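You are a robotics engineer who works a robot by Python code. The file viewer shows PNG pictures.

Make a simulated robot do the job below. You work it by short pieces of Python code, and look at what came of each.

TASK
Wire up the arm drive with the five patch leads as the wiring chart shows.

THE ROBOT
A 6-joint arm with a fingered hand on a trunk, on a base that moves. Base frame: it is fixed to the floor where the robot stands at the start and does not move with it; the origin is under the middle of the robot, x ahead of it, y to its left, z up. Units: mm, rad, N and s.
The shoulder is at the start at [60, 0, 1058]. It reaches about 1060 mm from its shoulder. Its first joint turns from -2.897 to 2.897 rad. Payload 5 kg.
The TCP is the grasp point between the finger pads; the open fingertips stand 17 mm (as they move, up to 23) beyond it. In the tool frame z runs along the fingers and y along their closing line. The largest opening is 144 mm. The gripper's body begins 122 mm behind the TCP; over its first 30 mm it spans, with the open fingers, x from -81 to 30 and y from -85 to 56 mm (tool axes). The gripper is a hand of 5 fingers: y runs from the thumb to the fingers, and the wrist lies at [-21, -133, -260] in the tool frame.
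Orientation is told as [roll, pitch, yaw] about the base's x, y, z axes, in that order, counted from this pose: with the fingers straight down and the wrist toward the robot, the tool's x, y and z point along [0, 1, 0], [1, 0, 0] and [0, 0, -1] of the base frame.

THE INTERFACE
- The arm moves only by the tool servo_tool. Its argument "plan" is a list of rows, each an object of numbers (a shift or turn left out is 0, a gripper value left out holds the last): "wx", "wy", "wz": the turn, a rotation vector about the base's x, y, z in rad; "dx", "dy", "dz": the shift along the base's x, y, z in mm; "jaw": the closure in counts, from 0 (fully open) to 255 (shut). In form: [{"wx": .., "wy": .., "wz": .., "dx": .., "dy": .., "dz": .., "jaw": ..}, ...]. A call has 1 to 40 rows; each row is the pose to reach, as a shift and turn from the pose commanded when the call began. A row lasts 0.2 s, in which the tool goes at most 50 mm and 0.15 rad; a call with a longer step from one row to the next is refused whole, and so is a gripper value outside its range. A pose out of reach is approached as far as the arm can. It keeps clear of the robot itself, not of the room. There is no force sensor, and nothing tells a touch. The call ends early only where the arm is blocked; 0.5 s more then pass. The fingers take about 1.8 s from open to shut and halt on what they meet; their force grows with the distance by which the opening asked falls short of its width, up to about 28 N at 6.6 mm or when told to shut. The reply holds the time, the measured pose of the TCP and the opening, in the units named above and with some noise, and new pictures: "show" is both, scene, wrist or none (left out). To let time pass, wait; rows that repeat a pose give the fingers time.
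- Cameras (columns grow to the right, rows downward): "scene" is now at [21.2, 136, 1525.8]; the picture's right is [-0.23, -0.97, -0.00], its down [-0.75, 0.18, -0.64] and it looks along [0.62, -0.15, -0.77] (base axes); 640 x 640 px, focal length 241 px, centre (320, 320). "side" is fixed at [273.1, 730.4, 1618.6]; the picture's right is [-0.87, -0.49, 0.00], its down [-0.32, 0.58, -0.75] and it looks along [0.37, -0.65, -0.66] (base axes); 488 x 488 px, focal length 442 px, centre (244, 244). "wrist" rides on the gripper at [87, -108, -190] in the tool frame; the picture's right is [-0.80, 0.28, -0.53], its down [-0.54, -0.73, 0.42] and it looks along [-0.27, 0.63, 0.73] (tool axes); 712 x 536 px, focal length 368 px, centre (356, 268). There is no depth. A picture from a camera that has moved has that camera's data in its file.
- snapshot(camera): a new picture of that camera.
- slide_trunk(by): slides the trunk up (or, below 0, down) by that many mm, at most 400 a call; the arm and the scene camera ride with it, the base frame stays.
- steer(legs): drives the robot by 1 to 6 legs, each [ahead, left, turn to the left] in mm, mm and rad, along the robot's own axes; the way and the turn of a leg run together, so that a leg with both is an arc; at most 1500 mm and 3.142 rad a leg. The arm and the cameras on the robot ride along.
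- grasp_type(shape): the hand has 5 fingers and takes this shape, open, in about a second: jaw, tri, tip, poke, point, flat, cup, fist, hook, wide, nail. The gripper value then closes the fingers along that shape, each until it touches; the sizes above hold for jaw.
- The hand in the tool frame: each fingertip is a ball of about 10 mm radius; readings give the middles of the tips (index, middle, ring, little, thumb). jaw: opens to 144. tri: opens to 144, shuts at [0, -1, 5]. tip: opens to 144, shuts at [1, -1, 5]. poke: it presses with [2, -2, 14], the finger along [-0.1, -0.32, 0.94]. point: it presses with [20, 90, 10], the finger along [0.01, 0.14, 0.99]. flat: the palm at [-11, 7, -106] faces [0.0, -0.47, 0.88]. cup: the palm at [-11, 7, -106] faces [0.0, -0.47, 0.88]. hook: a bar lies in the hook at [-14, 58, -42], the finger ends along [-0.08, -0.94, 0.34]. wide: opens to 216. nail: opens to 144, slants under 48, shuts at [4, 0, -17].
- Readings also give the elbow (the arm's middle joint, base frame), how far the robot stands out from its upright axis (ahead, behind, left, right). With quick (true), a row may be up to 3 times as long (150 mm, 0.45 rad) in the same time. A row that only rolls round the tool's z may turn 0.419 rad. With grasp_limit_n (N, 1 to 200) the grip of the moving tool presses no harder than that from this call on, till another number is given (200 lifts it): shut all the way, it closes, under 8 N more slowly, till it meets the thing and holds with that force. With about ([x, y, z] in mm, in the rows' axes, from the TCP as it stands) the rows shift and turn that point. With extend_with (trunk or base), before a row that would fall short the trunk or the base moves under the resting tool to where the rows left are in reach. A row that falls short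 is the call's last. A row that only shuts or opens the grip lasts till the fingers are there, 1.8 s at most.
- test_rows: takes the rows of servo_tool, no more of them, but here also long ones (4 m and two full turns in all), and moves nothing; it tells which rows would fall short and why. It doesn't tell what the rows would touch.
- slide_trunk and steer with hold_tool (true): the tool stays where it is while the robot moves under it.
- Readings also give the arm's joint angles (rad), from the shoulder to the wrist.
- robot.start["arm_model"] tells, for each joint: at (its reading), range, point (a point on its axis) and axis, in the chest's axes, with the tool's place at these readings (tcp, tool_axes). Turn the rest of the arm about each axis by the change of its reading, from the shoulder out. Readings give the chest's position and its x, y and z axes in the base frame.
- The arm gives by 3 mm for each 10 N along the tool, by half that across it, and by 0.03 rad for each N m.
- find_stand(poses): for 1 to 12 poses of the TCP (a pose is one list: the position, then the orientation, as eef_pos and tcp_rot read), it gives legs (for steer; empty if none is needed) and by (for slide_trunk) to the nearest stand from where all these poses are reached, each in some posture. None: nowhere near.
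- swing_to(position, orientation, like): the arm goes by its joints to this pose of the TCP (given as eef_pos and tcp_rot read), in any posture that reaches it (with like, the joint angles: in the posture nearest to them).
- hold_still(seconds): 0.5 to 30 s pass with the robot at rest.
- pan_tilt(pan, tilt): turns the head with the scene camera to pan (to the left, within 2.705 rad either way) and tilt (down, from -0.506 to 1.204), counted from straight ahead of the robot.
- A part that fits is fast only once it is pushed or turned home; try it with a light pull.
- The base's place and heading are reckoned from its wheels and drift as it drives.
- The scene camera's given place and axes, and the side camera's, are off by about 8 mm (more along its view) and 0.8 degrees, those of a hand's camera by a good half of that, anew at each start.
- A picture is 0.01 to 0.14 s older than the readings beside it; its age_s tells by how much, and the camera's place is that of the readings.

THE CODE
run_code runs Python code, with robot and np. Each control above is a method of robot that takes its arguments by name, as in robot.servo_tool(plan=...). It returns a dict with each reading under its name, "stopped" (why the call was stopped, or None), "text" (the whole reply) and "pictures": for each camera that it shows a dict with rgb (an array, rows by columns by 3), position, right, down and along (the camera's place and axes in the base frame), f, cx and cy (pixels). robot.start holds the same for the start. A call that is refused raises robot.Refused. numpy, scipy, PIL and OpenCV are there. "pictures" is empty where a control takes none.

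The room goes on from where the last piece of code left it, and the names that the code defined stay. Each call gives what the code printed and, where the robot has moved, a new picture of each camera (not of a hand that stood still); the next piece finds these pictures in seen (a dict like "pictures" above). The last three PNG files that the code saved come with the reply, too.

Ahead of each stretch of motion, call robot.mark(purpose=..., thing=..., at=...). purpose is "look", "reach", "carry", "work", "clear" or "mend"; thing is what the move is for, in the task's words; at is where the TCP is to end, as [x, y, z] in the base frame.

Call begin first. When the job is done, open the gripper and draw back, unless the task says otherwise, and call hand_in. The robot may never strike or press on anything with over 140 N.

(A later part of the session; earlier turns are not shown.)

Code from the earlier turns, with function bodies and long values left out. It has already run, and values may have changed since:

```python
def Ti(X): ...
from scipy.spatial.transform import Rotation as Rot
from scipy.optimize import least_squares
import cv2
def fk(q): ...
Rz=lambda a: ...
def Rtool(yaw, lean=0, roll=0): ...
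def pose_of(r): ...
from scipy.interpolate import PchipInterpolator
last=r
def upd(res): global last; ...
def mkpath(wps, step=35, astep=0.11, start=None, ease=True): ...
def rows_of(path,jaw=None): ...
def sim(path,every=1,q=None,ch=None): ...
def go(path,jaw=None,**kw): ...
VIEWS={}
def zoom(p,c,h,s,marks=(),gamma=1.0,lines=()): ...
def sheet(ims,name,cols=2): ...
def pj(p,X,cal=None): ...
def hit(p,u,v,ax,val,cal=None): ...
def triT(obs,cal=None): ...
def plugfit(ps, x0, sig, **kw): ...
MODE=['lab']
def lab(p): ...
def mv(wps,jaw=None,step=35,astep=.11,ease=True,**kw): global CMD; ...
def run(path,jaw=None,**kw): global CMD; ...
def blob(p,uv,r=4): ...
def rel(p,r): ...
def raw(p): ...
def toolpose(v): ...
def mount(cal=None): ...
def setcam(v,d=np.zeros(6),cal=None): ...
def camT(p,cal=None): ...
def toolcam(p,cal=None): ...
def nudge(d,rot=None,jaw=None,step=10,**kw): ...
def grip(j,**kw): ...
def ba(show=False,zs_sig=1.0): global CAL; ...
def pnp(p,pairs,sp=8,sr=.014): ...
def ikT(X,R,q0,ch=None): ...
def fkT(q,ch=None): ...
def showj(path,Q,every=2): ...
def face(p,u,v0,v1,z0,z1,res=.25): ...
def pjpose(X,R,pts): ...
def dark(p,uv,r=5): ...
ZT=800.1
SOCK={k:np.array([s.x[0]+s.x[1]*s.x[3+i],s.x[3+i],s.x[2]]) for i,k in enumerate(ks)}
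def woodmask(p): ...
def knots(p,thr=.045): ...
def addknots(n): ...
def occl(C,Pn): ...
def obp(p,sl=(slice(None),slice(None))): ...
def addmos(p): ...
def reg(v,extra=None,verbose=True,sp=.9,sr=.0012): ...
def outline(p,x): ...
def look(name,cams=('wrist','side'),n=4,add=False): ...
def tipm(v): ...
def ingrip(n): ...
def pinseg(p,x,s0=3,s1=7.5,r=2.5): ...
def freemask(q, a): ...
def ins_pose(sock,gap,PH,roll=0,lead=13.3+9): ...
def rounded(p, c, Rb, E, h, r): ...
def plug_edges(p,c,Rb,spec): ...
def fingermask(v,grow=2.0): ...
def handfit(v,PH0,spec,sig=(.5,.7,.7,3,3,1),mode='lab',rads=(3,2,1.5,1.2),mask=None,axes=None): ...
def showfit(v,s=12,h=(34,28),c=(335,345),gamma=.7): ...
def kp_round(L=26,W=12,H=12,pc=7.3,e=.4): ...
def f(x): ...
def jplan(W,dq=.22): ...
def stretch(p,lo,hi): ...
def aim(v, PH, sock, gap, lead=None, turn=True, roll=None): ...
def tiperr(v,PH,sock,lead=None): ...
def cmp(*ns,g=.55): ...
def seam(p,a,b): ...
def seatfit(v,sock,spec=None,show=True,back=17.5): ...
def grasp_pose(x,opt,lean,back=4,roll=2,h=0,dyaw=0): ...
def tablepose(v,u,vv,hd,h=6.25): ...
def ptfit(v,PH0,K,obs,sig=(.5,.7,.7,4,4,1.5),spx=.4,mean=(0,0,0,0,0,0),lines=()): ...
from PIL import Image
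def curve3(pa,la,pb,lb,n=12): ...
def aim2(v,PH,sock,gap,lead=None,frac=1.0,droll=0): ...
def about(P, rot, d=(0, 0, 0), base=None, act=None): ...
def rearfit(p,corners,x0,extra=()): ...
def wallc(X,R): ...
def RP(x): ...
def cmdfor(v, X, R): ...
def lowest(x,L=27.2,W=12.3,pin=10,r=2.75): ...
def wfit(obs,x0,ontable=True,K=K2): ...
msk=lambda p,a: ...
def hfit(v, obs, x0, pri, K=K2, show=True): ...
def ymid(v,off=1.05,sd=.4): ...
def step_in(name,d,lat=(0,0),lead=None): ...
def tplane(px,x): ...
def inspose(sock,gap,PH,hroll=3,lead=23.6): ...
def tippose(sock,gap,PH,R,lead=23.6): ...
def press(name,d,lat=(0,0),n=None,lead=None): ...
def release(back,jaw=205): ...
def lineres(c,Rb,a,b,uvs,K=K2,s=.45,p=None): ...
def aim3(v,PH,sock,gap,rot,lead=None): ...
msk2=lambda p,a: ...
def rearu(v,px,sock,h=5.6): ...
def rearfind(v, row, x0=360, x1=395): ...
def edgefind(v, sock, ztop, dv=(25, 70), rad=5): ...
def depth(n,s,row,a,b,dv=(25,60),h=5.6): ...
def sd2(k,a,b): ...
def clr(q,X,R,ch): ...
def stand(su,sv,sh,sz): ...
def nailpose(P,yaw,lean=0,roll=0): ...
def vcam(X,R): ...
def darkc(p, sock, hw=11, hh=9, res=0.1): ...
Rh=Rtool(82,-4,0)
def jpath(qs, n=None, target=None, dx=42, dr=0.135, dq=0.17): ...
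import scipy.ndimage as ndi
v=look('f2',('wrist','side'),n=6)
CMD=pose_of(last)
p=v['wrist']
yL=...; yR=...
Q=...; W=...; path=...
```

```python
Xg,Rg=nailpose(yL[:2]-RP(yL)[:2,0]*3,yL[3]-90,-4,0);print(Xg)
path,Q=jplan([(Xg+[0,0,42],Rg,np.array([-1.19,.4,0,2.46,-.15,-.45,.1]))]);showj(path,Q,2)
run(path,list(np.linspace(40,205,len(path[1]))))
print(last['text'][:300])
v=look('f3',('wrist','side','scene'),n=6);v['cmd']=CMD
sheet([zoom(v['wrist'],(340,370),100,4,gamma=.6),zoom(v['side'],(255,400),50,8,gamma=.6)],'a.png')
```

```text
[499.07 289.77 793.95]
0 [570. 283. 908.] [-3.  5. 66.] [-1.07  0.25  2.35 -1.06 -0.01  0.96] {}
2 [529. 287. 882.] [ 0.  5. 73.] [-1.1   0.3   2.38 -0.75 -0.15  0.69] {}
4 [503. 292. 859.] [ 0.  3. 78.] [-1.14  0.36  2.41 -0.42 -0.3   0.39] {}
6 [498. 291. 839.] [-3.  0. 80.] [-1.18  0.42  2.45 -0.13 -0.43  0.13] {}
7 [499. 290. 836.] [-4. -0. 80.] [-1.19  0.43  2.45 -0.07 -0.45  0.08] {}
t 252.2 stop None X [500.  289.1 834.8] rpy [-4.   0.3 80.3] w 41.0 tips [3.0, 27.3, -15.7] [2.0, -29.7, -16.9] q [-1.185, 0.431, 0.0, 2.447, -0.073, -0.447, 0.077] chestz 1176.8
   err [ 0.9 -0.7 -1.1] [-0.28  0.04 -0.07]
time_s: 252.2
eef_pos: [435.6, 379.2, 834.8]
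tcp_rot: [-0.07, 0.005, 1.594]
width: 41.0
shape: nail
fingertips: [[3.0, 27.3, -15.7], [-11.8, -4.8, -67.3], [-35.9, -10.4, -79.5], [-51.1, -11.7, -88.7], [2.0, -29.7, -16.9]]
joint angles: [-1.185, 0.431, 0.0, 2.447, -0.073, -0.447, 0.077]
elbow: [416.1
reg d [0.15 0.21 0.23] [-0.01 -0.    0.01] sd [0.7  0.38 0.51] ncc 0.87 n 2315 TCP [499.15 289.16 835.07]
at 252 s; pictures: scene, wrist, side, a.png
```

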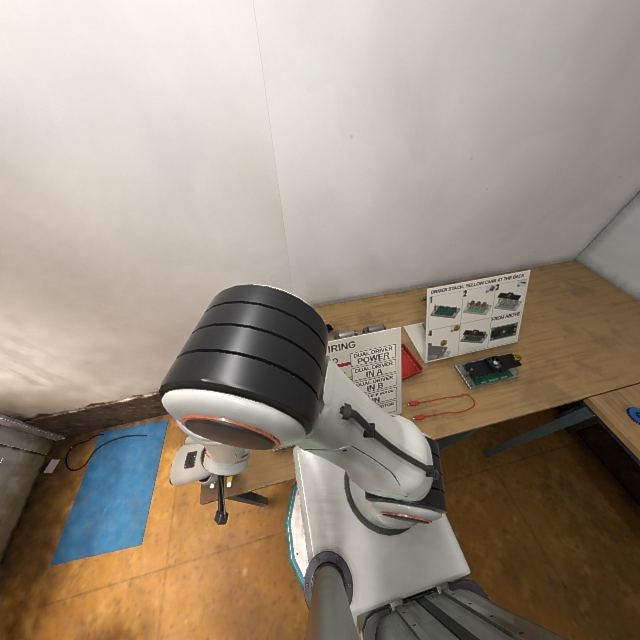

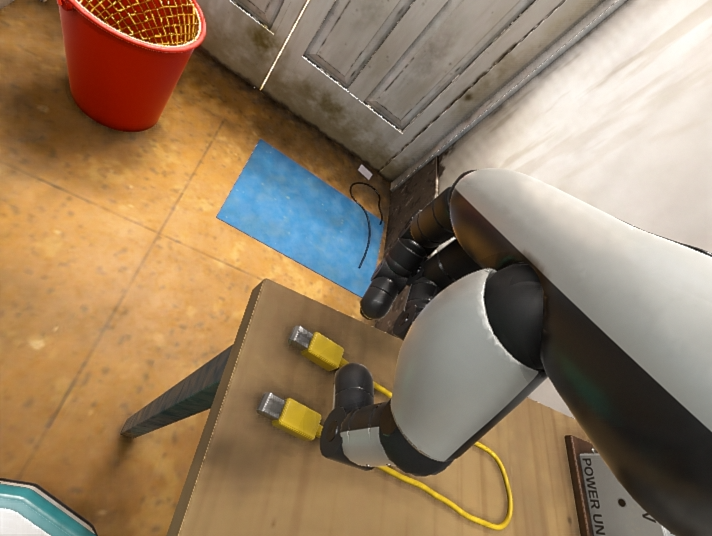

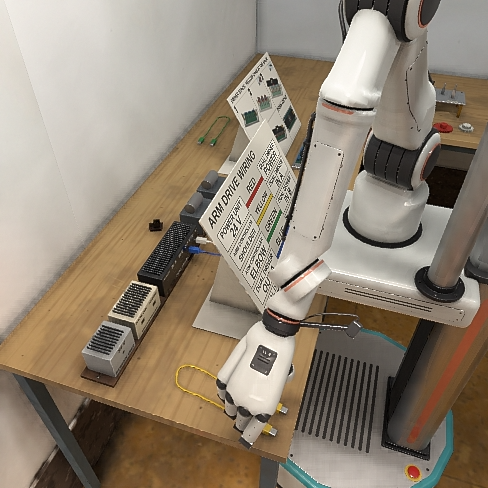

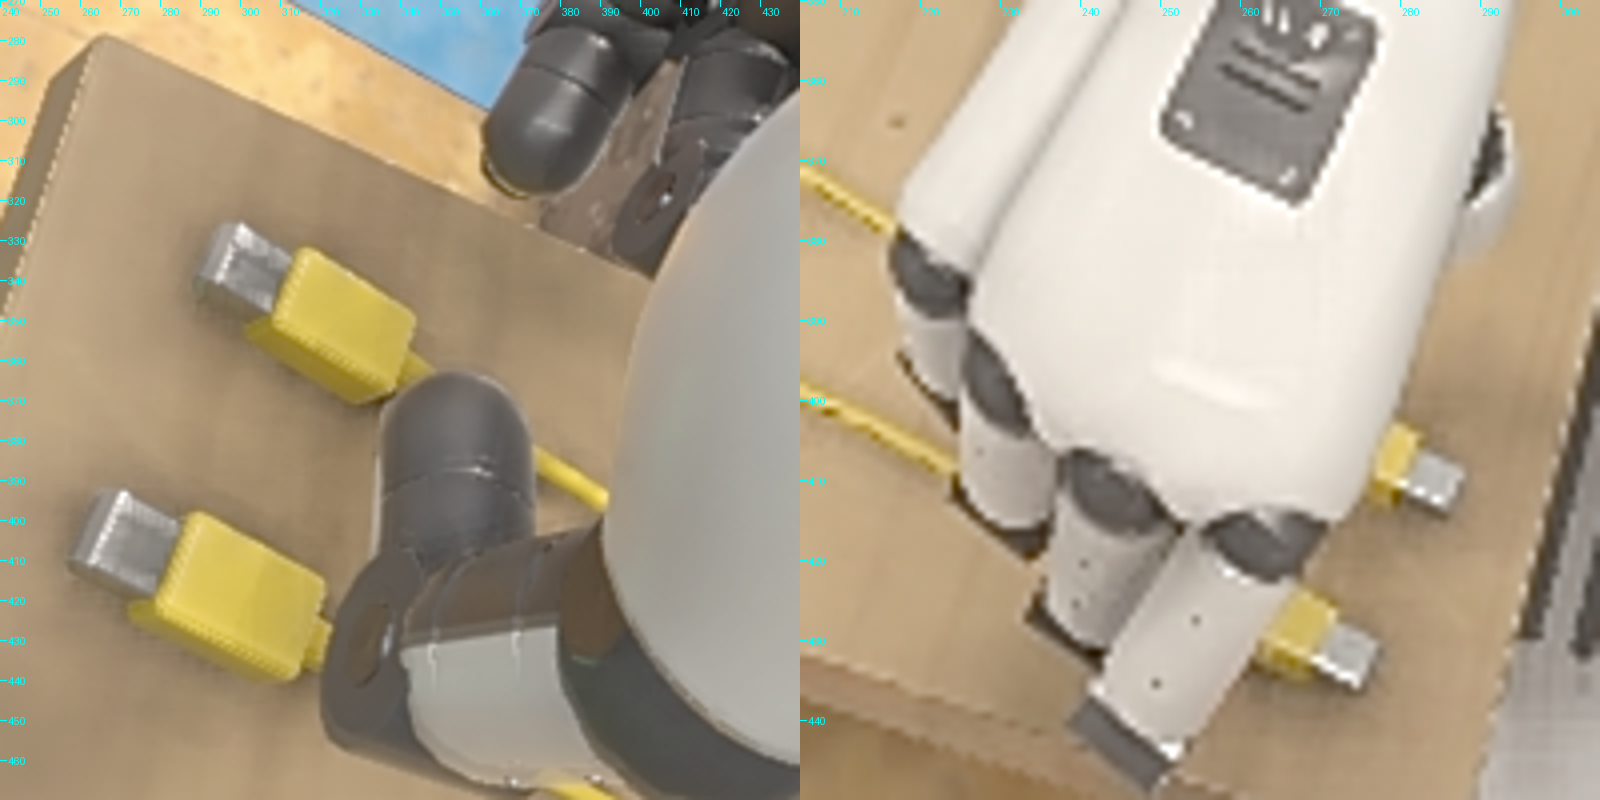

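```python
pt=toolcam(v['wrist']);print(tipm(v))
for xx in (10,12,14,16,18):
    print(xx,hit(pt,334,429,0,xx).round(1),'rim',[hit(pt,*a,0,xx).round(1) for a in((320.5,445),(326,457),(323,425),(332,409),(343,407))])
x2,m=plugfit([VIEWS['f2']['wrist'],v['wrist']],[*yL[:6],24,15.5,11.4],[3,3,.05,8,.01,.01,2,2,.05]);
x3,m=plugfit([VIEWS['f2']['wrist'],v['wrist']],[*yR[:6],24,15.5,11.4],[3,3,.05,8,.01,.01,2,2,.05]);
sheet([zoom(v['wrist'],(320,350),40,10,gamma=.7),zoom(v['wrist'],(293,415),40,10,gamma=.7)],'a.png')
zoom(v['wrist'],(360,420),60,8,gamma=.45,marks=tipm(v)).save('b.png')
```

```text
[[375.88 302.19]
 [353.96 381.55]]
10 [ 10.  -61.  -27.4] rim [array([ 10. , -67.8, -18.1]), array([ 10. , -74. , -28.3]), array([ 10. , -57.4, -13.2]), array([ 10. , -49.4, -17.8]), array([ 10. , -50.3, -29.8])]
12 [ 12.  -62.3 -31.7] rim [array([ 12. , -69. , -22.6]), array([ 12. , -74.9, -32.5]), array([ 12. , -58.7, -17.8]), array([ 12. , -51. , -22.2]), array([ 12. , -51.8, -34. ])]
14 [ 14.  -63.6 -35.9] rim [array([ 14. , -70.1, -27.1]), array([ 14. , -75.9, -36.7]), array([ 14. , -60.1, -22.4]), array([ 14. , -52.6, -26.7]), array([ 14. , -53.4, -38.1])]
16 [ 16.  -64.8 -40.2] rim [array([ 16. , -71.2, -31.5]), array([ 16. , -76.9, -40.9]), array([ 16. , -61.5, -27. ]), array([ 16. , -54.2, -31.2]), array([ 16. , -54.9, -42.3])]
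18 [ 18.  -66.1 -44.4] rim [array([ 18. , -72.3, -36. ]), array([ 18. , -77.9, -45.1]), array([ 18. , -62.9, -31.6]), array([ 18. , -55.7, -35.7]), array([ 18. , -56.5, -46.5])]
fit [491.89 290.08 805.83 170.01  -0.    -0.    24.83  16.72  11.4 ] n 104 med px 0.24
fit [484.02 242.54 805.83 170.93   0.     0.    24.49  16.41  11.4 ] n 113 med px 0.18
at 252 s; pictures: a.png, b.png
```

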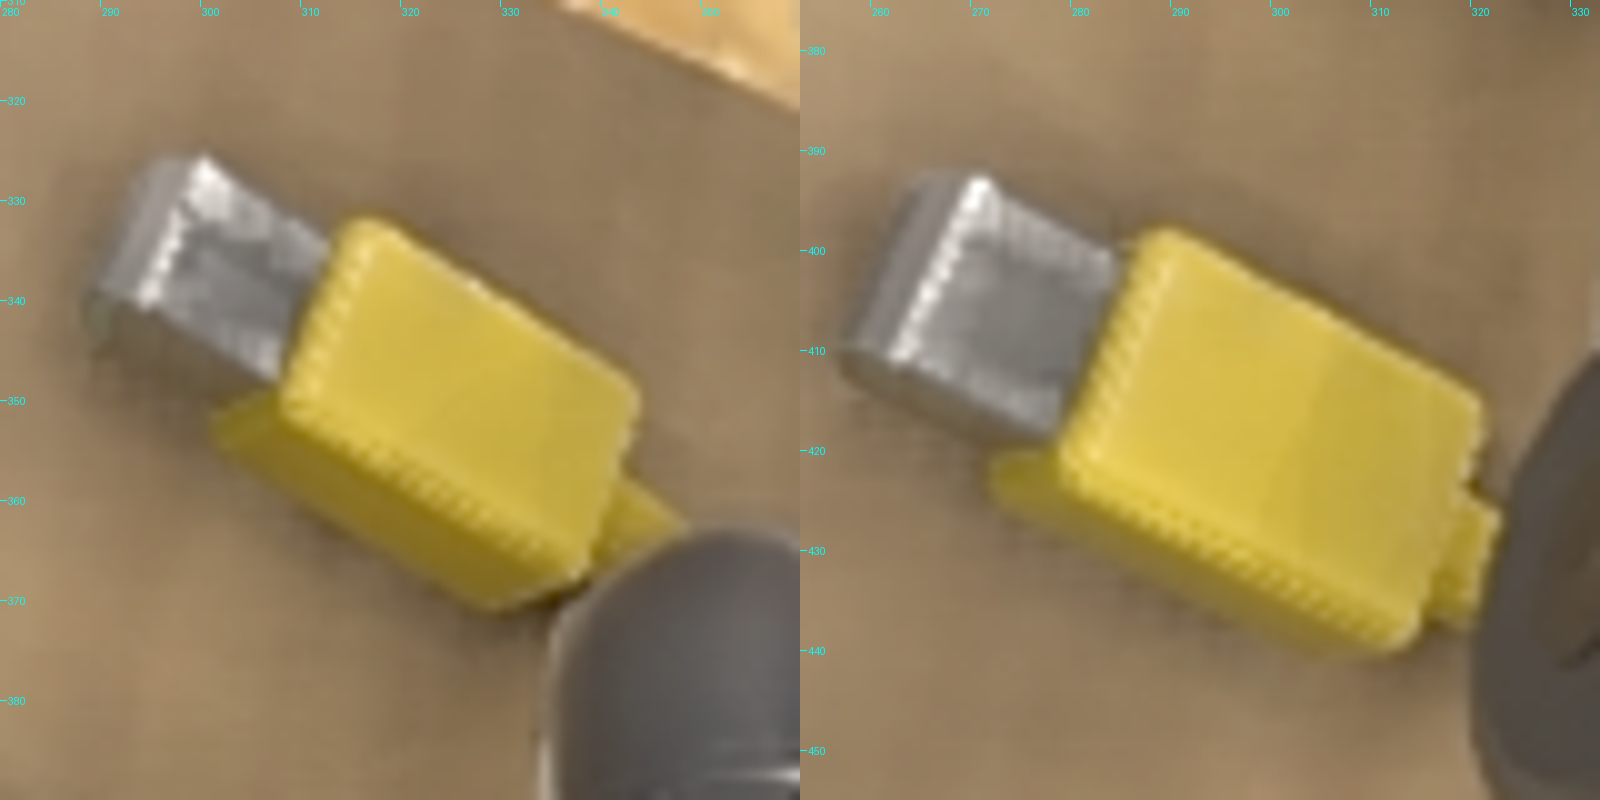

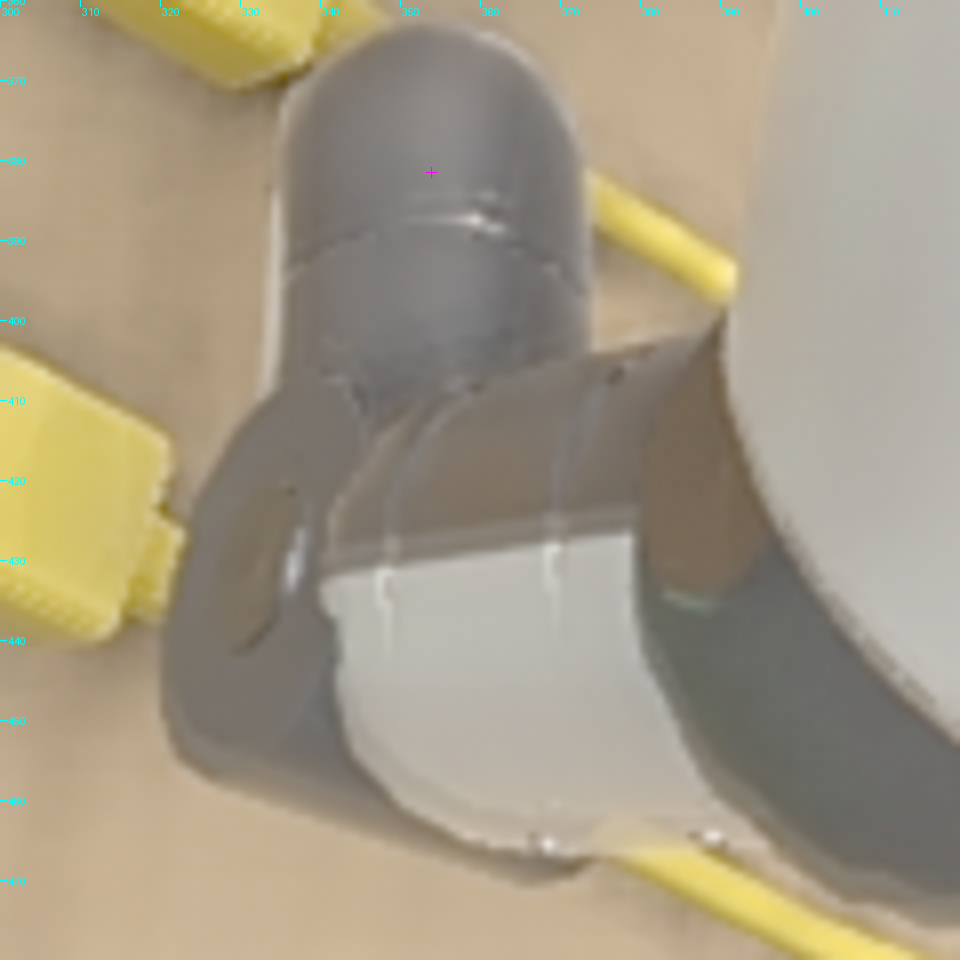

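```python
p2,p3=VIEWS['f2']['wrist'],VIEWS['f3']['wrist']
OL=[(p2,'NFF',(150,335)),(p2,'NFN',(144.25,350.4)),(p2,'TFF',(167.5,335.6)),(p2,'TRF',(202.3,342.5)),(p2,'TRN',(197.3,363.1)),(p2,'TFN',(160,356)),
    (p3,'NFF',(300.5,325.5)),(p3,'NFN',(294.2,340.2)),(p3,'TFF',(315.7,330.8)),(p3,'TRF',(344.8,348.8)),(p3,'TRN',(338.2,368.2)),(p3,'TFN',(307.5,350.8)),(p3,'BFN',(300.8,353)),(p3,'BRN',(329.2,371.5))]
OR=[(p2,'NFF',(124,404.4)),(p2,'NFN',(117.1,422.3)),(p2,'TFF',(143.8,403.5)),(p2,'TRF',(181.8,409.3)),(p2,'TRN',(175.9,432.3)),(p2,'TFN',(135.8,426.9)),
    (p3,'NFF',(271,392.3)),(p3,'NFN',(262.7,410.7)),(p3,'TFF',(288.3,396.8)),(p3,'TRF',(322.2,414.8)),(p3,'TRN',(313.8,440.2)),(p3,'TFN',(278.2,421.8)),(p3,'BFN',(271.2,422.8))]
def KD_(L,W,H,nl,nw,nh):
    l,w,h=L/2,W/2,H/2
    return {'TFF':[l,-w,h],'TFN':[l,w,h],'TRF':[-l,-w,h],'TRN':[-l,w,h],'BFN':[l,w,-h],'BRN':[-l,w,-h],'BFF':[l,-w,-h],'NFF':[l+nl,-nw/2,nh/2],'NFN':[l+nl,nw/2,nh/2],'NBN':[l+nl,nw/2,-nh/2],'NRN':[l,nw/2,nh/2],'NRF':[l,-nw/2,nh/2],'tip':[l+nl+2,0,0]}
def f(x):
    K=KD_(*x[:6]);r=[]
    for O,y in ((OL,x[6:9]),(OR,x[9:12])):
        for p,k,uv in O: r.append((pj(p,np.r_[y[0],y[1],ZT+x[2]/2+x[14]]+Rz(y[2])@K[k]+(np.r_[x[12:14],0] if p is p2 else 0))-uv)/.4)
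    return np.r_[np.concatenate(r),x[12:14]/.6,x[14]/.6]
s=least_squares(f,[24,15,11,10,12,8,492,290,170,484,242,171,0,0,0.]);print(s.x.round(2),np.sqrt(np.diag(np.linalg.inv(s.jac.T@s.jac))).round(2),s.fun.round(1))
```

```text
[ 25.76  15.33  10.56  11.23  11.43   7.92 491.69 290.14 171.27 483.8
 242.5  170.94  -0.01  -0.38   0.06] [0.14 0.13 0.35 0.14 0.18 0.81 0.31 0.26 0.3  0.29 0.16 0.24 0.23 0.16
 0.55] [-0.3 -0.5  0.2 -0.5 -0.5 -0.2  0.5  2.2 -1.4  0.1  1.  -0.1 -0.2  0.5
  0.  -0.3 -0.3  0.2 -0.8 -0.3 -0.2 -0.3  1.  -1.3 -1.   1.9  2.1 -1.4
  0.3 -1.4  0.8 -0.6 -0.7 -0.3  2.  -0.5 -0.5  0.  -1.5  1.5 -0.4 -0.4
  0.   0.   0.5  0.5 -0.5  0.3 -0.2 -1.4  0.6  0.3 -0.6  1.6 -0.  -0.6
  0.1]
at 252 s; pictures: none, as the robot has not moved
```

```python
KDat=KD_(25.7,15.3,10.7,11.2,11.6,7.9)
yL=np.r_[s.x[6:8],ZT+5.35,s.x[8],0,0];yR=np.r_[s.x[9:11],ZT+5.35,s.x[11],0,0]
Rp=RP(yL);Xg,Rg=nailpose(yL[:2]-Rp[:2,0]*5.5+Rp[:2,1]*(-1.8),yL[3]-90,-3,-1);Xg[2]-=.3;print(Xg)
Xc,Rc=cmdfor(v,Xg,Rg)
mv([(Xc+[0,0,20],Rc),(Xc+[0,0,1.0],Rc)],jaw=210,step=14)
v=look('f4',('wrist',),n=4);v['cmd']=CMD
X,R=v['tp'];tp=np.array(last['fingertips'])[[0,4]];print((X+tp@R.T-yL[:3])@Rp,(X+tp@R.T)[:,2]-ZT)
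zoom(v['wrist'],(350,365),80,6,gamma=.6,marks=list(tipm(v))+[pj(v['wrist'],y[:3]+RP(y)@KDat[k]) for k in ('NFF','NFN','TFF','TFN','TRF') for y in (yL,yR)]).save('a.png')
```

```text
[501.67 291.72 793.27]
t 253.7 stop None X [501.  293.4 800.3] rpy [-3.2 -0.6 81.2] w 25.9 tips [3.2, 24.2, -14.8] [3.2, -24.1, -19.0] q [-1.164, 0.559, 0.0, 2.407, -0.087, -0.562, 0.119] chestz 1178.1
   err [-0.6  1.   5.2] [-0.7  -0.1  -0.19]
reg d [ 0.21 -0.11 -0.17] [ 0.    0.02 -0.  ] sd [0.71 0.36 0.46] ncc 0.86 n 2557 TCP [501.52 292.71 800.11]
[[ -5.34 -28.12   9.46]
 [ -5.06  20.22  13.26]] [14.81 18.61]
at 254 s; pictures: scene, wrist, side, a.png
```

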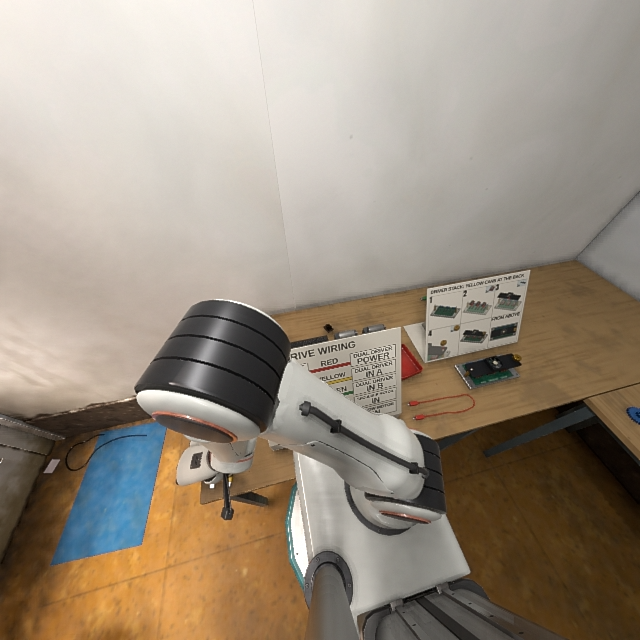

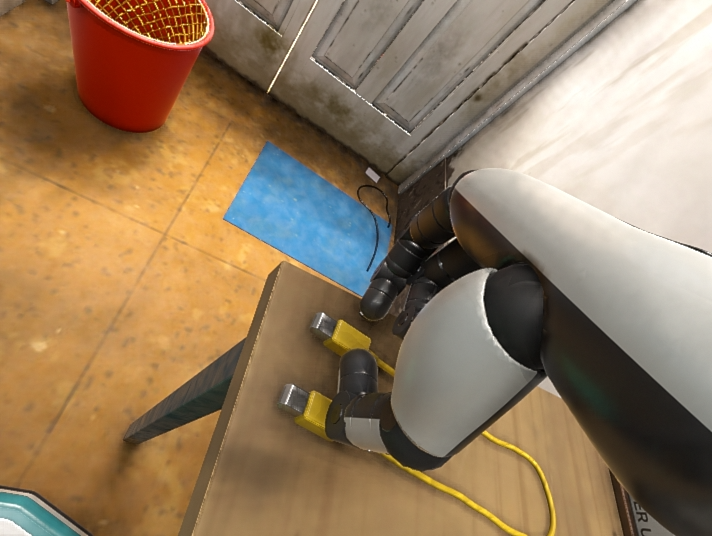

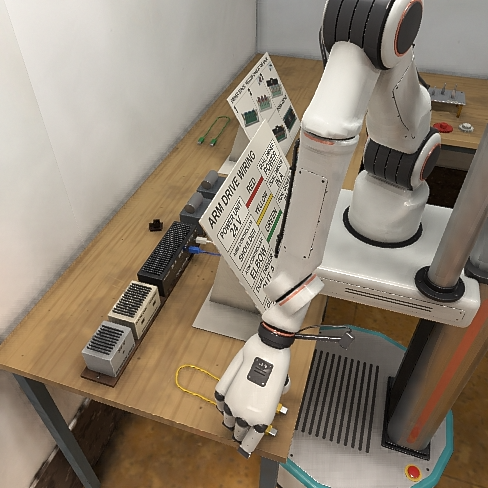

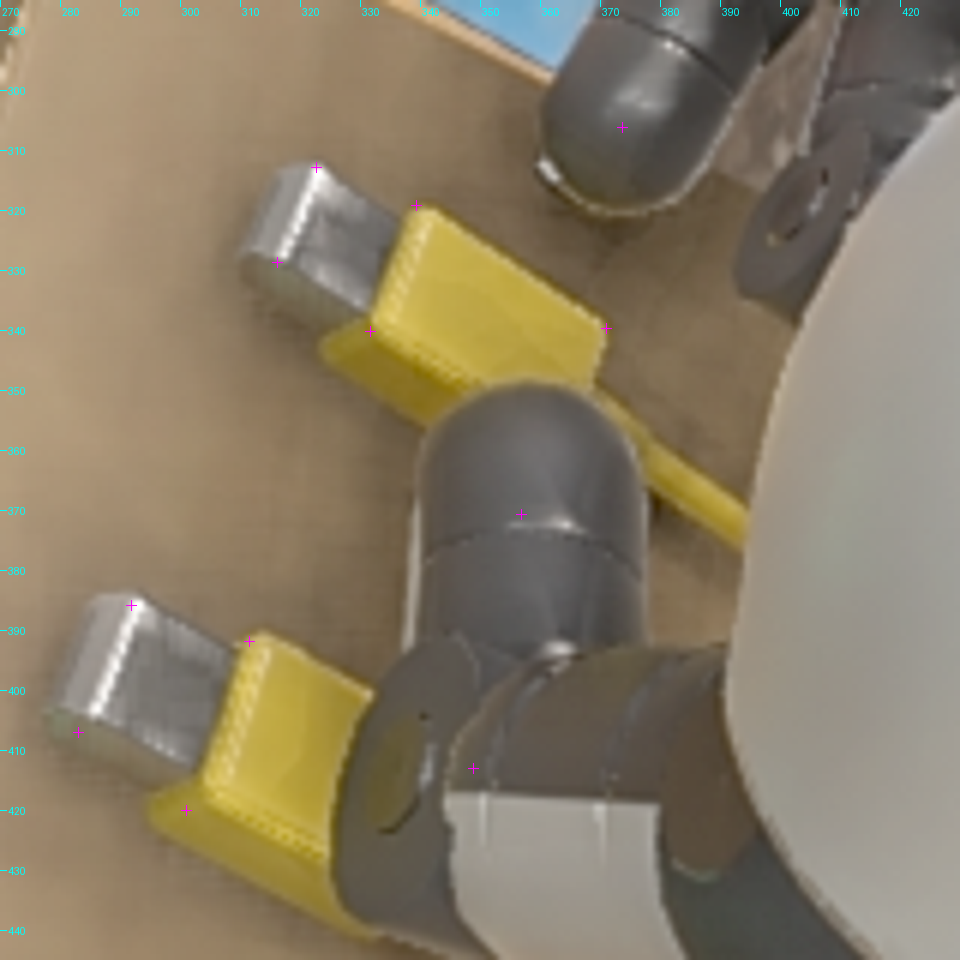

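```python
robot.mark(purpose='mend',thing='yellow lead',at=list(Ti(CMD[0]+[50,-12,4])))
X,R=CMD;bk=-Rp[:,0]
mv([(X+[0,0,3.5],R),(X+[0,0,3.7]+bk*25+Rp[:,1]*1.5,R),(X+[0,0,3.7]+bk*50+Rp[:,1]*4,R)],step=12)
v=look('f5',('wrist',),n=4);v['cmd']=CMD
X,R=v['tp'];tp=np.array(last['fingertips'])[[0,4]];print((X+tp@R.T-yL[:3])@Rp,(X+tp@R.T)[:,2]-ZT)
zoom(v['wrist'],(320,350),110,4.5,gamma=.6,marks=list(tipm(v))+[pj(v['wrist'],y[:3]+RP(y)@KDat[k]) for k in ('NFF','NFN','TFF','TFN','TRF') for y in (yL,yR)]).save('a.png')
```

```text
t 255.5 stop None X [549.4 280.1 798.1] rpy [-3.  -1.3 81.3] w 26.0 tips [3.2, 24.2, -14.8] [2.6, -24.0, -18.6] q [-1.014, 0.574, 0.0, 2.384, -0.284, -0.578, 0.187] chestz 1178.8
   err [-1.  -0.7 -0.7] [ 0.05 -0.1  -0.08]
reg d [ 0.06 -0.45 -0.14] [ 0.01  0.02 -0.02] sd [0.57 0.27 0.44] ncc 0.94 n 3787 TCP [549.3  280.07 798.65]
[[-54.51 -22.67   8.32]
 [-54.89  25.6   11.12]] [13.67 16.47]
at 255 s; pictures: scene, wrist, side, a.png
```

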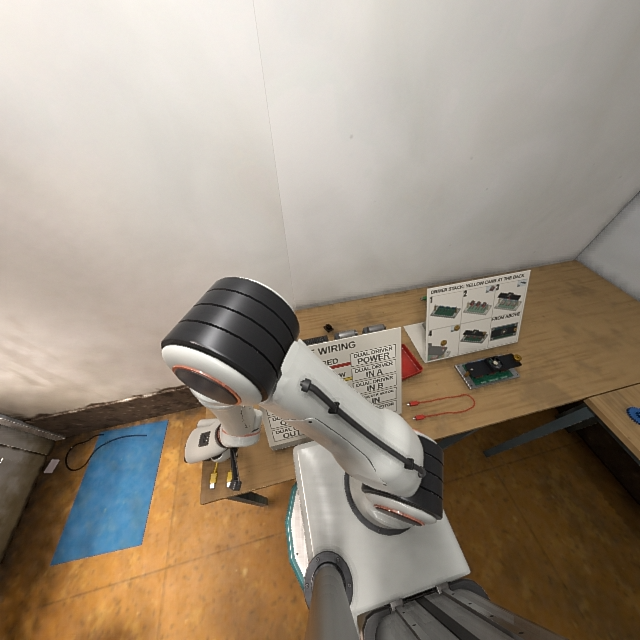

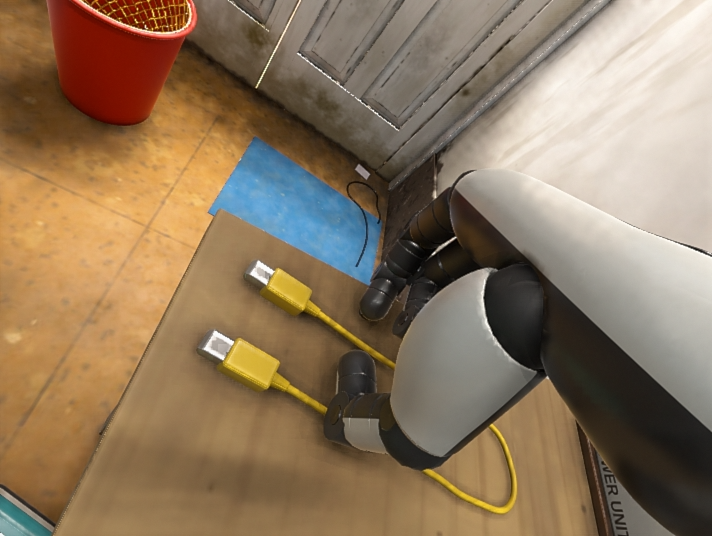

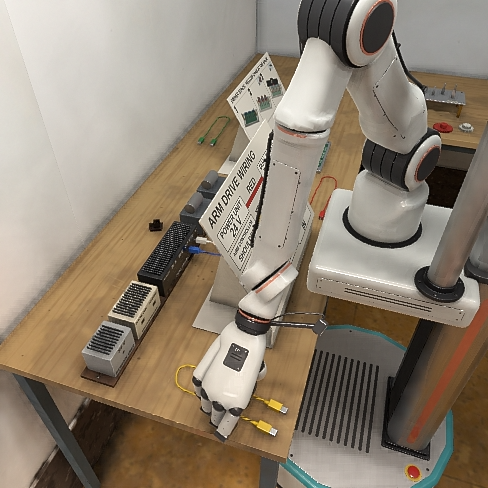

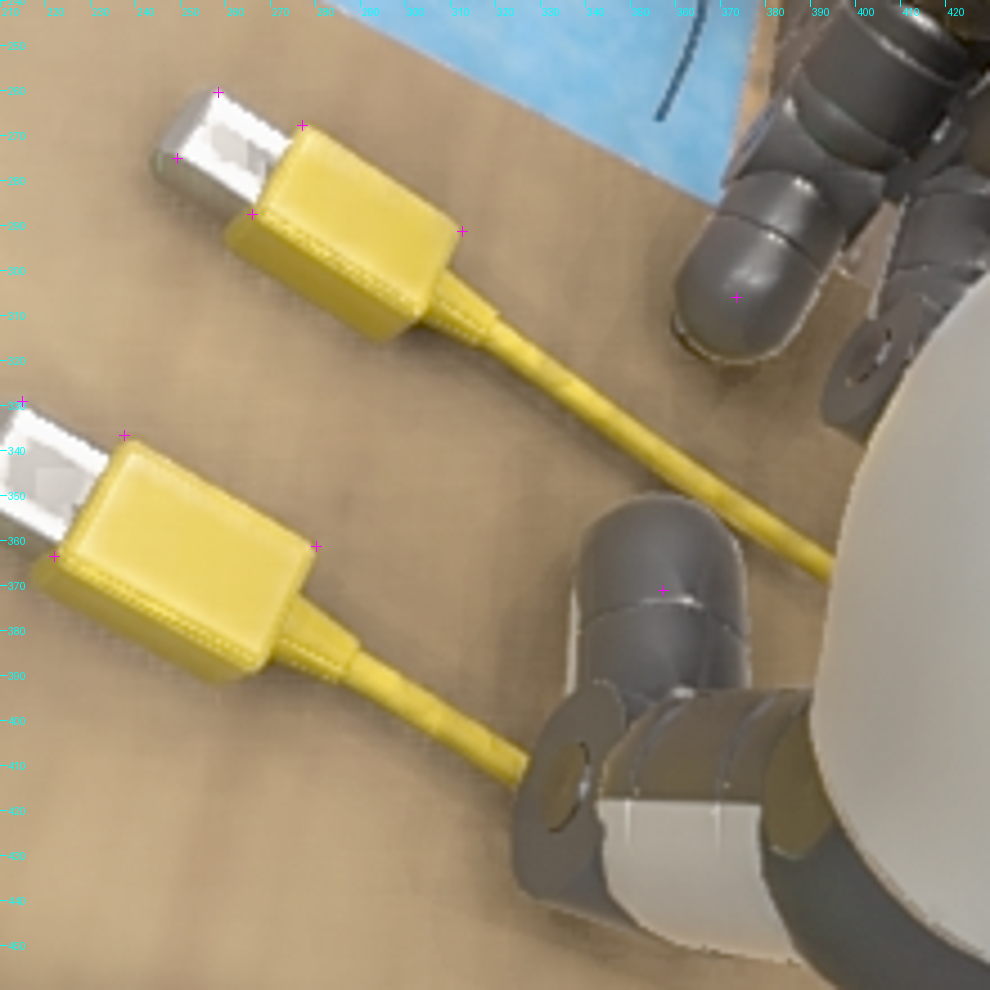

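```python
R=Rtool(yL[3]-90,-3,-3);it=np.array(last['fingertips'][0])
def ib(a,b,h): return cmdfor(v,np.r_[(yL[:3]+Rp@[a,b,0])[:2],ZT+h]-R@it,R)
W=[ib(-48,-12,21),ib(-26,20,21),ib(-4,26.5,18),ib(-3,30,14.5),ib(-3,48,14),ib(-3,68,14),ib(-3,62,24),ib(-4,20,30),ib(-5.5,-25,27)]
path=mkpath(W,16,.1,start=CMD);print(len(path[1]));q=sim(path,4)
run(path,210)
v=look('f6',('wrist',),n=4);v['cmd']=CMD
X,R=v['tp'];tp=np.array(last['fingertips'])[[0,4]];print((X+tp@R.T-yL[:3])@Rp,(X+tp@R.T)[:,2]-ZT)
zoom(v['wrist'],(320,400),130,4,gamma=.6,marks=list(tipm(v))+[pj(v['wrist'],y[:3]+RP(y)@KDat[k]) for k in ('NFF','NFN','TFF','TFN','TRF') for y in (yL,yR)]).save('a.png')
```

```text
16
0 [545. 275. 804.] [-1.    0.56  2.42 -0.27 -0.63  0.19] 0 {'chart1': (103, 92, 163), 'rib1': (103, 103, 188)}
4 [511. 243. 805.] [-1.04  0.52  2.55 -0.15 -0.74  0.15] 0 {'chart1': (130, 94, 182), 'rib1': (81, 81, 189)}
8 [486. 203. 806.] [-1.02  0.51  2.57 -0.29 -0.65  0.21] 26 {'chart1': (130, 87, 201), 'rib1': (74, 74, 191)}
12 [497. 261. 814.] [-1.12  0.5   2.53 -0.1  -0.69  0.15] 0 {'chart1': (147, 119, 202), 'rib1': (106, 106, 210)}
15 [502. 291. 811.] [-1.14  0.53  2.45 -0.1  -0.63  0.15] 0 {}
t 257.2 stop None X [494.5 241.7 802.3] rpy [-2.9 -2.7 81.6] w 26.0 tips [3.2, 24.2, -14.8] [2.6, -24.0, -18.6] q [-1.098, 0.525, 0.0, 2.562, -0.08, -0.75, 0.14] chestz 1178.8
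   err [ -8.  -49.4  -9.1] [-0.33  0.06  0.03]
reg d [-0.21 -1.02 -0.04] [ 0.01 -0.03 -0.03] sd [0.6  0.36 0.45] ncc 0.9 n 2838 TCP [493.73 241.47 802.45]
[[-5.32 24.36 12.79]
 [-5.99 72.69 14.24]] [18.14 19.59]
at 257 s; pictures: scene, wrist, side, a.png
```

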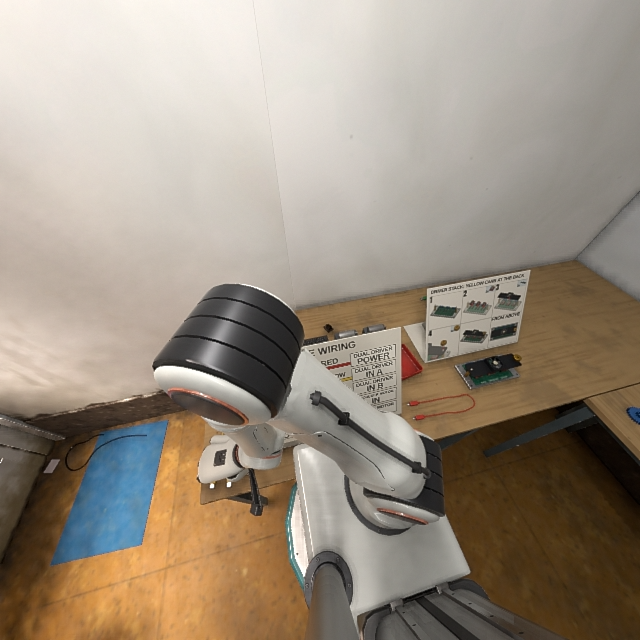

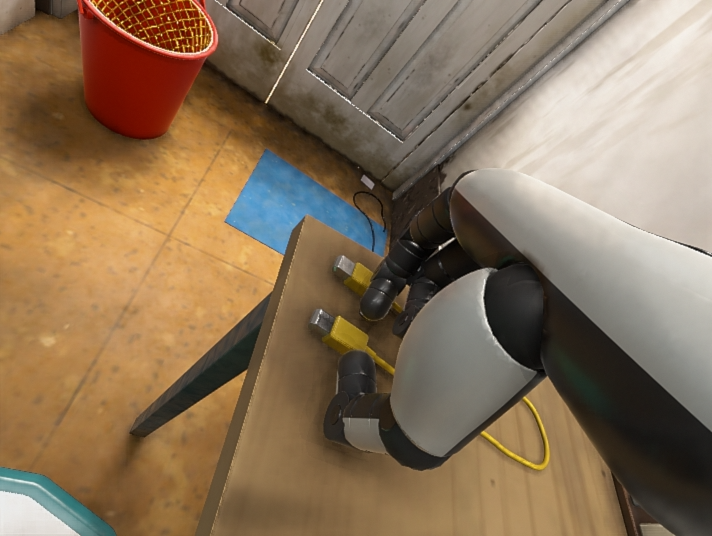

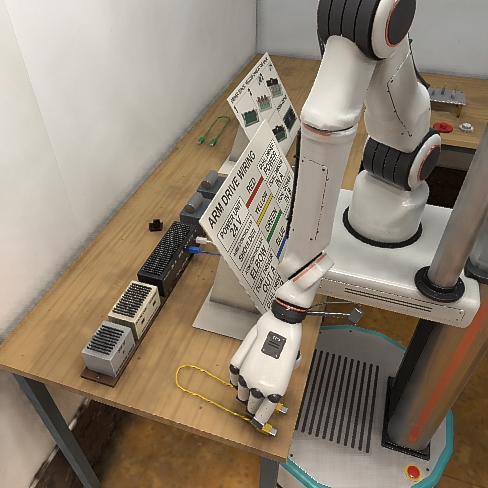

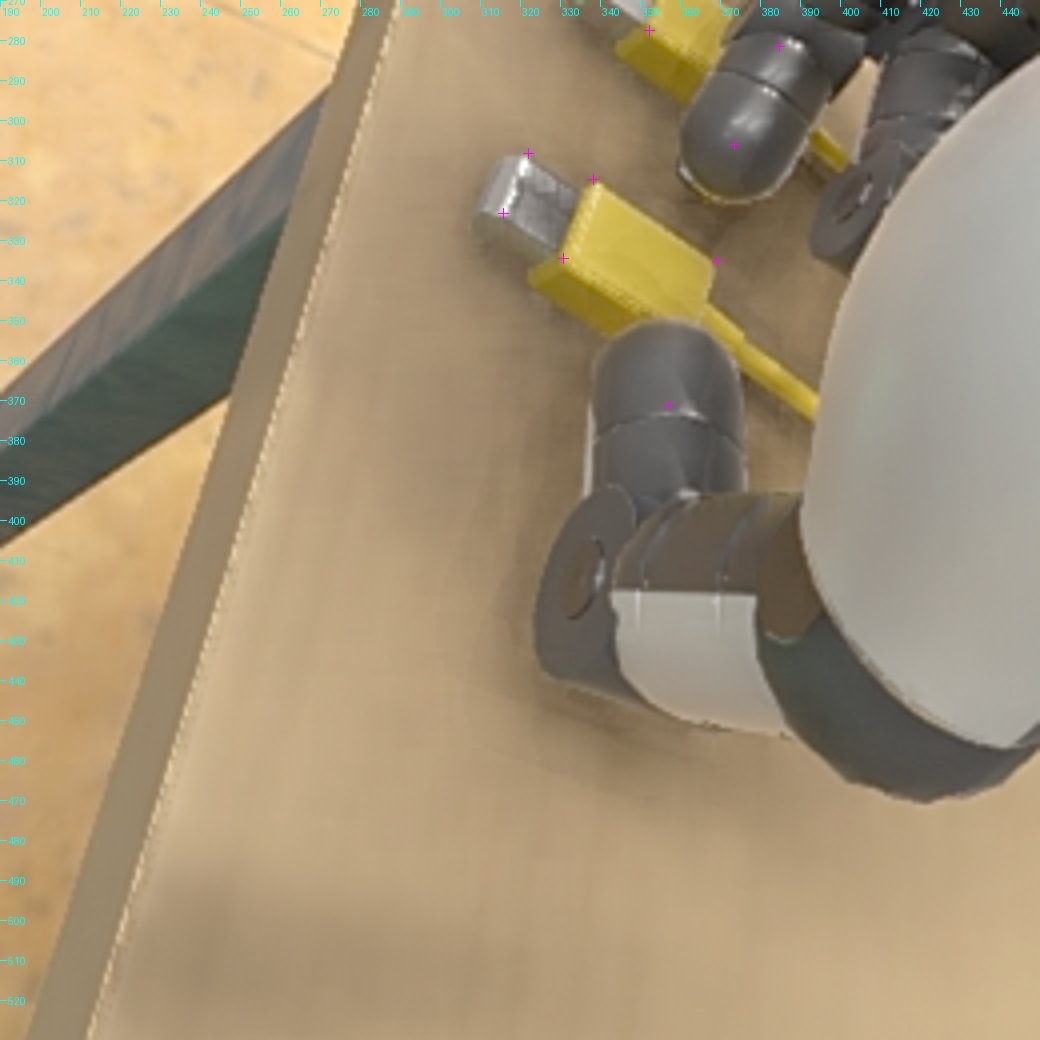

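```python
CMD=pose_of(last);v['cmd']=CMD
def ok(path):
    t=robot.test_rows(plan=rows_of(path,None)[:40])['text'].split('\n')[0];print('test:',t);return t.startswith('every row')
def run(path,jaw=None,test=True,**kw):
    global CMD
    if test and len(path[1])>2: assert ok(path)
    res=go(path,jaw,**kw);X,R=pose_of(res)
    if res['stopped'] or np.linalg.norm(X-path[1][-1][0])>15: print(res['text']);CMD=pose_of(res)
    else: CMD=path[1][-1]
    print('   err',(X-CMD[0]).round(1),np.degrees(Rot.from_matrix(R@CMD[1].T).as_rotvec()).round(2))
    return res
def ib(a,b,h,lean,roll=-3,yaw=yL[3]-90):
    R=Rtool(yaw,lean,roll);return cmdfor(v,np.r_[(yL[:3]+Rp@[a,b,0])[:2],ZT+h]-R@it,R)
W=[ib(-4,29,14.8,3),ib(-4,46,14,7,yaw=84),ib(-4,65,14,10,yaw=86),ib(-4,58,24,9,yaw=85),ib(-4,20,30,3),ib(-5.5,-25,27,-3,-2.5)]
path=mkpath(W,16,.06,start=CMD);print(len(path[1]));q=sim(path,1);ok(path)
```

```text
12
0 [493. 241. 801.] [-1.07  0.54  2.56 -0.15 -0.76  0.2 ] 0 {'chart1': (136, 99, 191), 'rib1': (84, 84, 198)}
1 [492. 239. 799.] [-1.03  0.55  2.55 -0.23 -0.77  0.26] 0 {'chart1': (127, 93, 186), 'rib1': (76, 76, 191)}
2 [490. 236. 798.] [-0.99  0.56  2.55 -0.33 -0.78  0.34] 0 {'chart1': (117, 85, 180), 'rib1': (65, 65, 181)}
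3 [489. 223. 798.] [-0.92  0.57  2.55 -0.48 -0.8   0.41] 0 {'chart1': (103, 71, 171), 'rib1': (47, 47, 163)}
4 [486. 204. 798.] [-0.84  0.57  2.56 -0.63 -0.83  0.47] 0 {'chart1': (90, 57, 164), 'rib1': (25, 25, 144)}
5 [486. 210. 808.] [-0.86  0.53  2.57 -0.63 -0.79  0.5 ] 1 {'chart1': (96, 64, 171), 'rib1': (32, 32, 146)}
6 [489. 226. 812.] [-0.94  0.51  2.57 -0.49 -0.76  0.43] 0 {'chart1': (113, 81, 181), 'rib1': (54, 54, 165)}
7 [492. 244. 814.] [-1.01  0.5   2.55 -0.35 -0.72  0.35] 0 {'chart1': (126, 97, 189), 'rib1': (76, 76, 184)}
8 [495. 259. 814.] [-1.06  0.5   2.52 -0.27 -0.68  0.29] 0 {'chart1': (132, 109, 195), 'rib1': (94, 94, 198)}
9 [497. 271. 813.] [-1.1   0.51  2.49 -0.21 -0.65  0.24] 0 {'chart1': (137, 118, 199), 'rib1': (108, 108, 209)}
10 [500. 281. 813.] [-1.12  0.52  2.47 -0.15 -0.63  0.19] 0 {'rib1': (120, 120, 219)}
11 [502. 290. 811.] [-1.15  0.53  2.44 -0.1  -0.61  0.14] 0 {}
test: every row is in reach
at 257 s; pictures: scene, wrist, side
```

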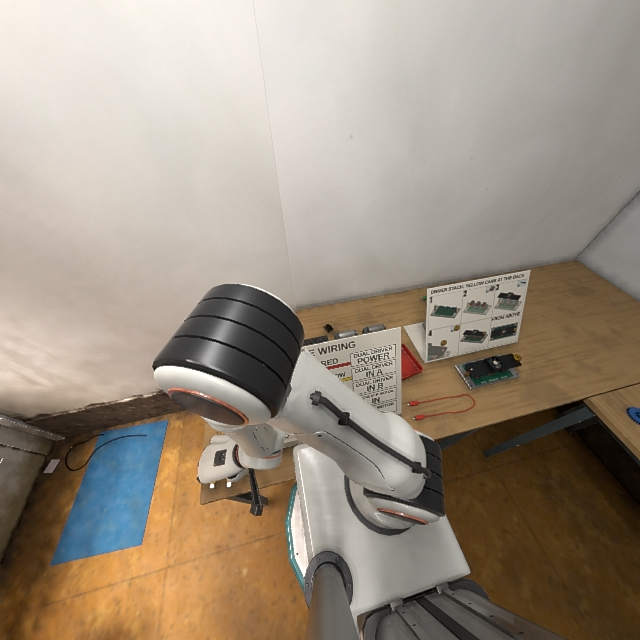

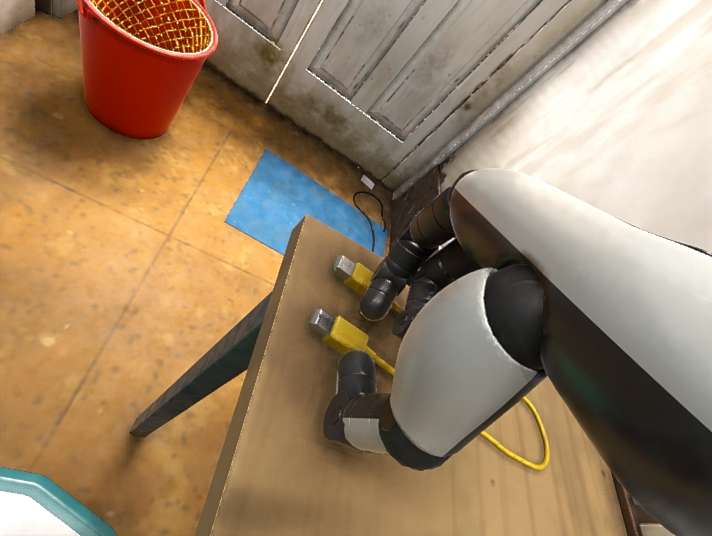

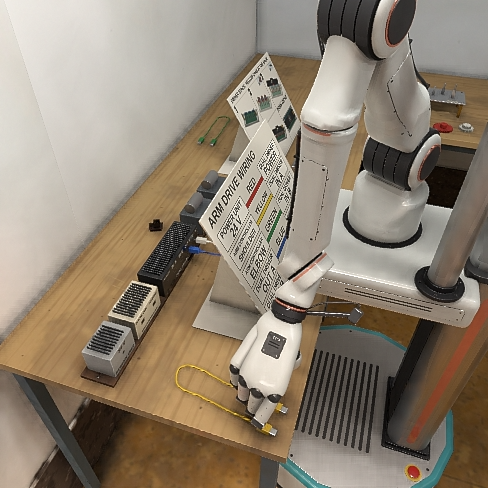

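```python
W=[ib(-4,29,14.8,-1,-2),ib(-4,44,14.2,-1,2),ib(-4,60,13.5,-1,6),ib(-4,53,24,-1,5),ib(-4,18,30,-2,1),ib(-5.5,-25,27,-3,-2.5)]
path=mkpath(W,14,.06,start=CMD);print(len(path[1]));q=sim(path,1)
run(path,210)
v=look('f7',('wrist',),n=4);v['cmd']=CMD
X,R=v['tp'];tp=np.array(last['fingertips'])[[0,4]];print((X+tp@R.T-yL[:3])@Rp,(X+tp@R.T)[:,2]-ZT)
zoom(v['wrist'],(320,400),130,4,gamma=.6,marks=list(tipm(v))+[pj(v['wrist'],y[:3]+RP(y)@KDat[k]) for k in ('NFF','NFN','TFF','TFN','TRF') for y in (yL,yR)]).save('a.png')
```

```text
12
0 [492. 238. 799.] [-1.07  0.53  2.56 -0.14 -0.74  0.18] 0 {'chart1': (138, 100, 192), 'rib1': (86, 86, 199)}
1 [491. 230. 800.] [-1.07  0.52  2.56 -0.17 -0.68  0.18] 0 {'chart1': (140, 100, 194), 'rib1': (87, 87, 197)}
2 [489. 220. 800.] [-1.07  0.49  2.57 -0.2  -0.61  0.18] 1 {'chart1': (142, 98, 197), 'rib1': (89, 89, 195)}
3 [487. 206. 801.] [-1.07  0.47  2.57 -0.26 -0.51  0.19] 2 {'chart1': (144, 96, 199), 'rib1': (92, 92, 193)}
4 [488. 210. 811.] [-1.08  0.43  2.57 -0.29 -0.48  0.2 ] 2 {'chart1': (149, 102, 204), 'rib1': (98, 98, 193)}
5 [490. 223. 814.] [-1.09  0.43  2.56 -0.23 -0.52  0.18] 0 {'chart1': (151, 108, 205), 'rib1': (101, 101, 197)}
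6 [492. 239. 815.] [-1.11  0.45  2.54 -0.2  -0.54  0.17] 0 {'chart1': (151, 115, 206), 'rib1': (107, 107, 203)}
7 [495. 253. 816.] [-1.12  0.46  2.52 -0.17 -0.56  0.16] 0 {'chart1': (150, 121, 206), 'rib1': (113, 113, 209)}
8 [497. 264. 815.] [-1.13  0.48  2.5  -0.15 -0.57  0.16] 0 {'rib1': (118, 118, 214)}
9 [499. 274. 814.] [-1.14  0.5   2.48 -0.13 -0.59  0.15] 0 {'rib1': (123, 123, 219)}
10 [501. 283. 813.] [-1.14  0.51  2.46 -0.12 -0.6   0.15] 0 {}
11 [502. 290. 811.] [-1.15  0.53  2.44 -0.1  -0.61  0.14] 0 {}
test: would fall short: row 4, 5 (row 4: joint 3 at its end (1 is at the shoulder); short by 9.0 mm and 0.017 rad; another posture of the arm reaches the last pose; with extend_with the robot looks for a place from which the rows are in reach)
Traceback (most recent call last):
  File "code185", line 3, in <module>
    run(path,210)
    ~~~^^^^^^^^^^
  File "code184", line 6, in run
    if test and len(path[1])>2: assert ok(path)
                                       ~~^^^^^^
AssertionError
at 257 s; pictures: scene, wrist, side
```

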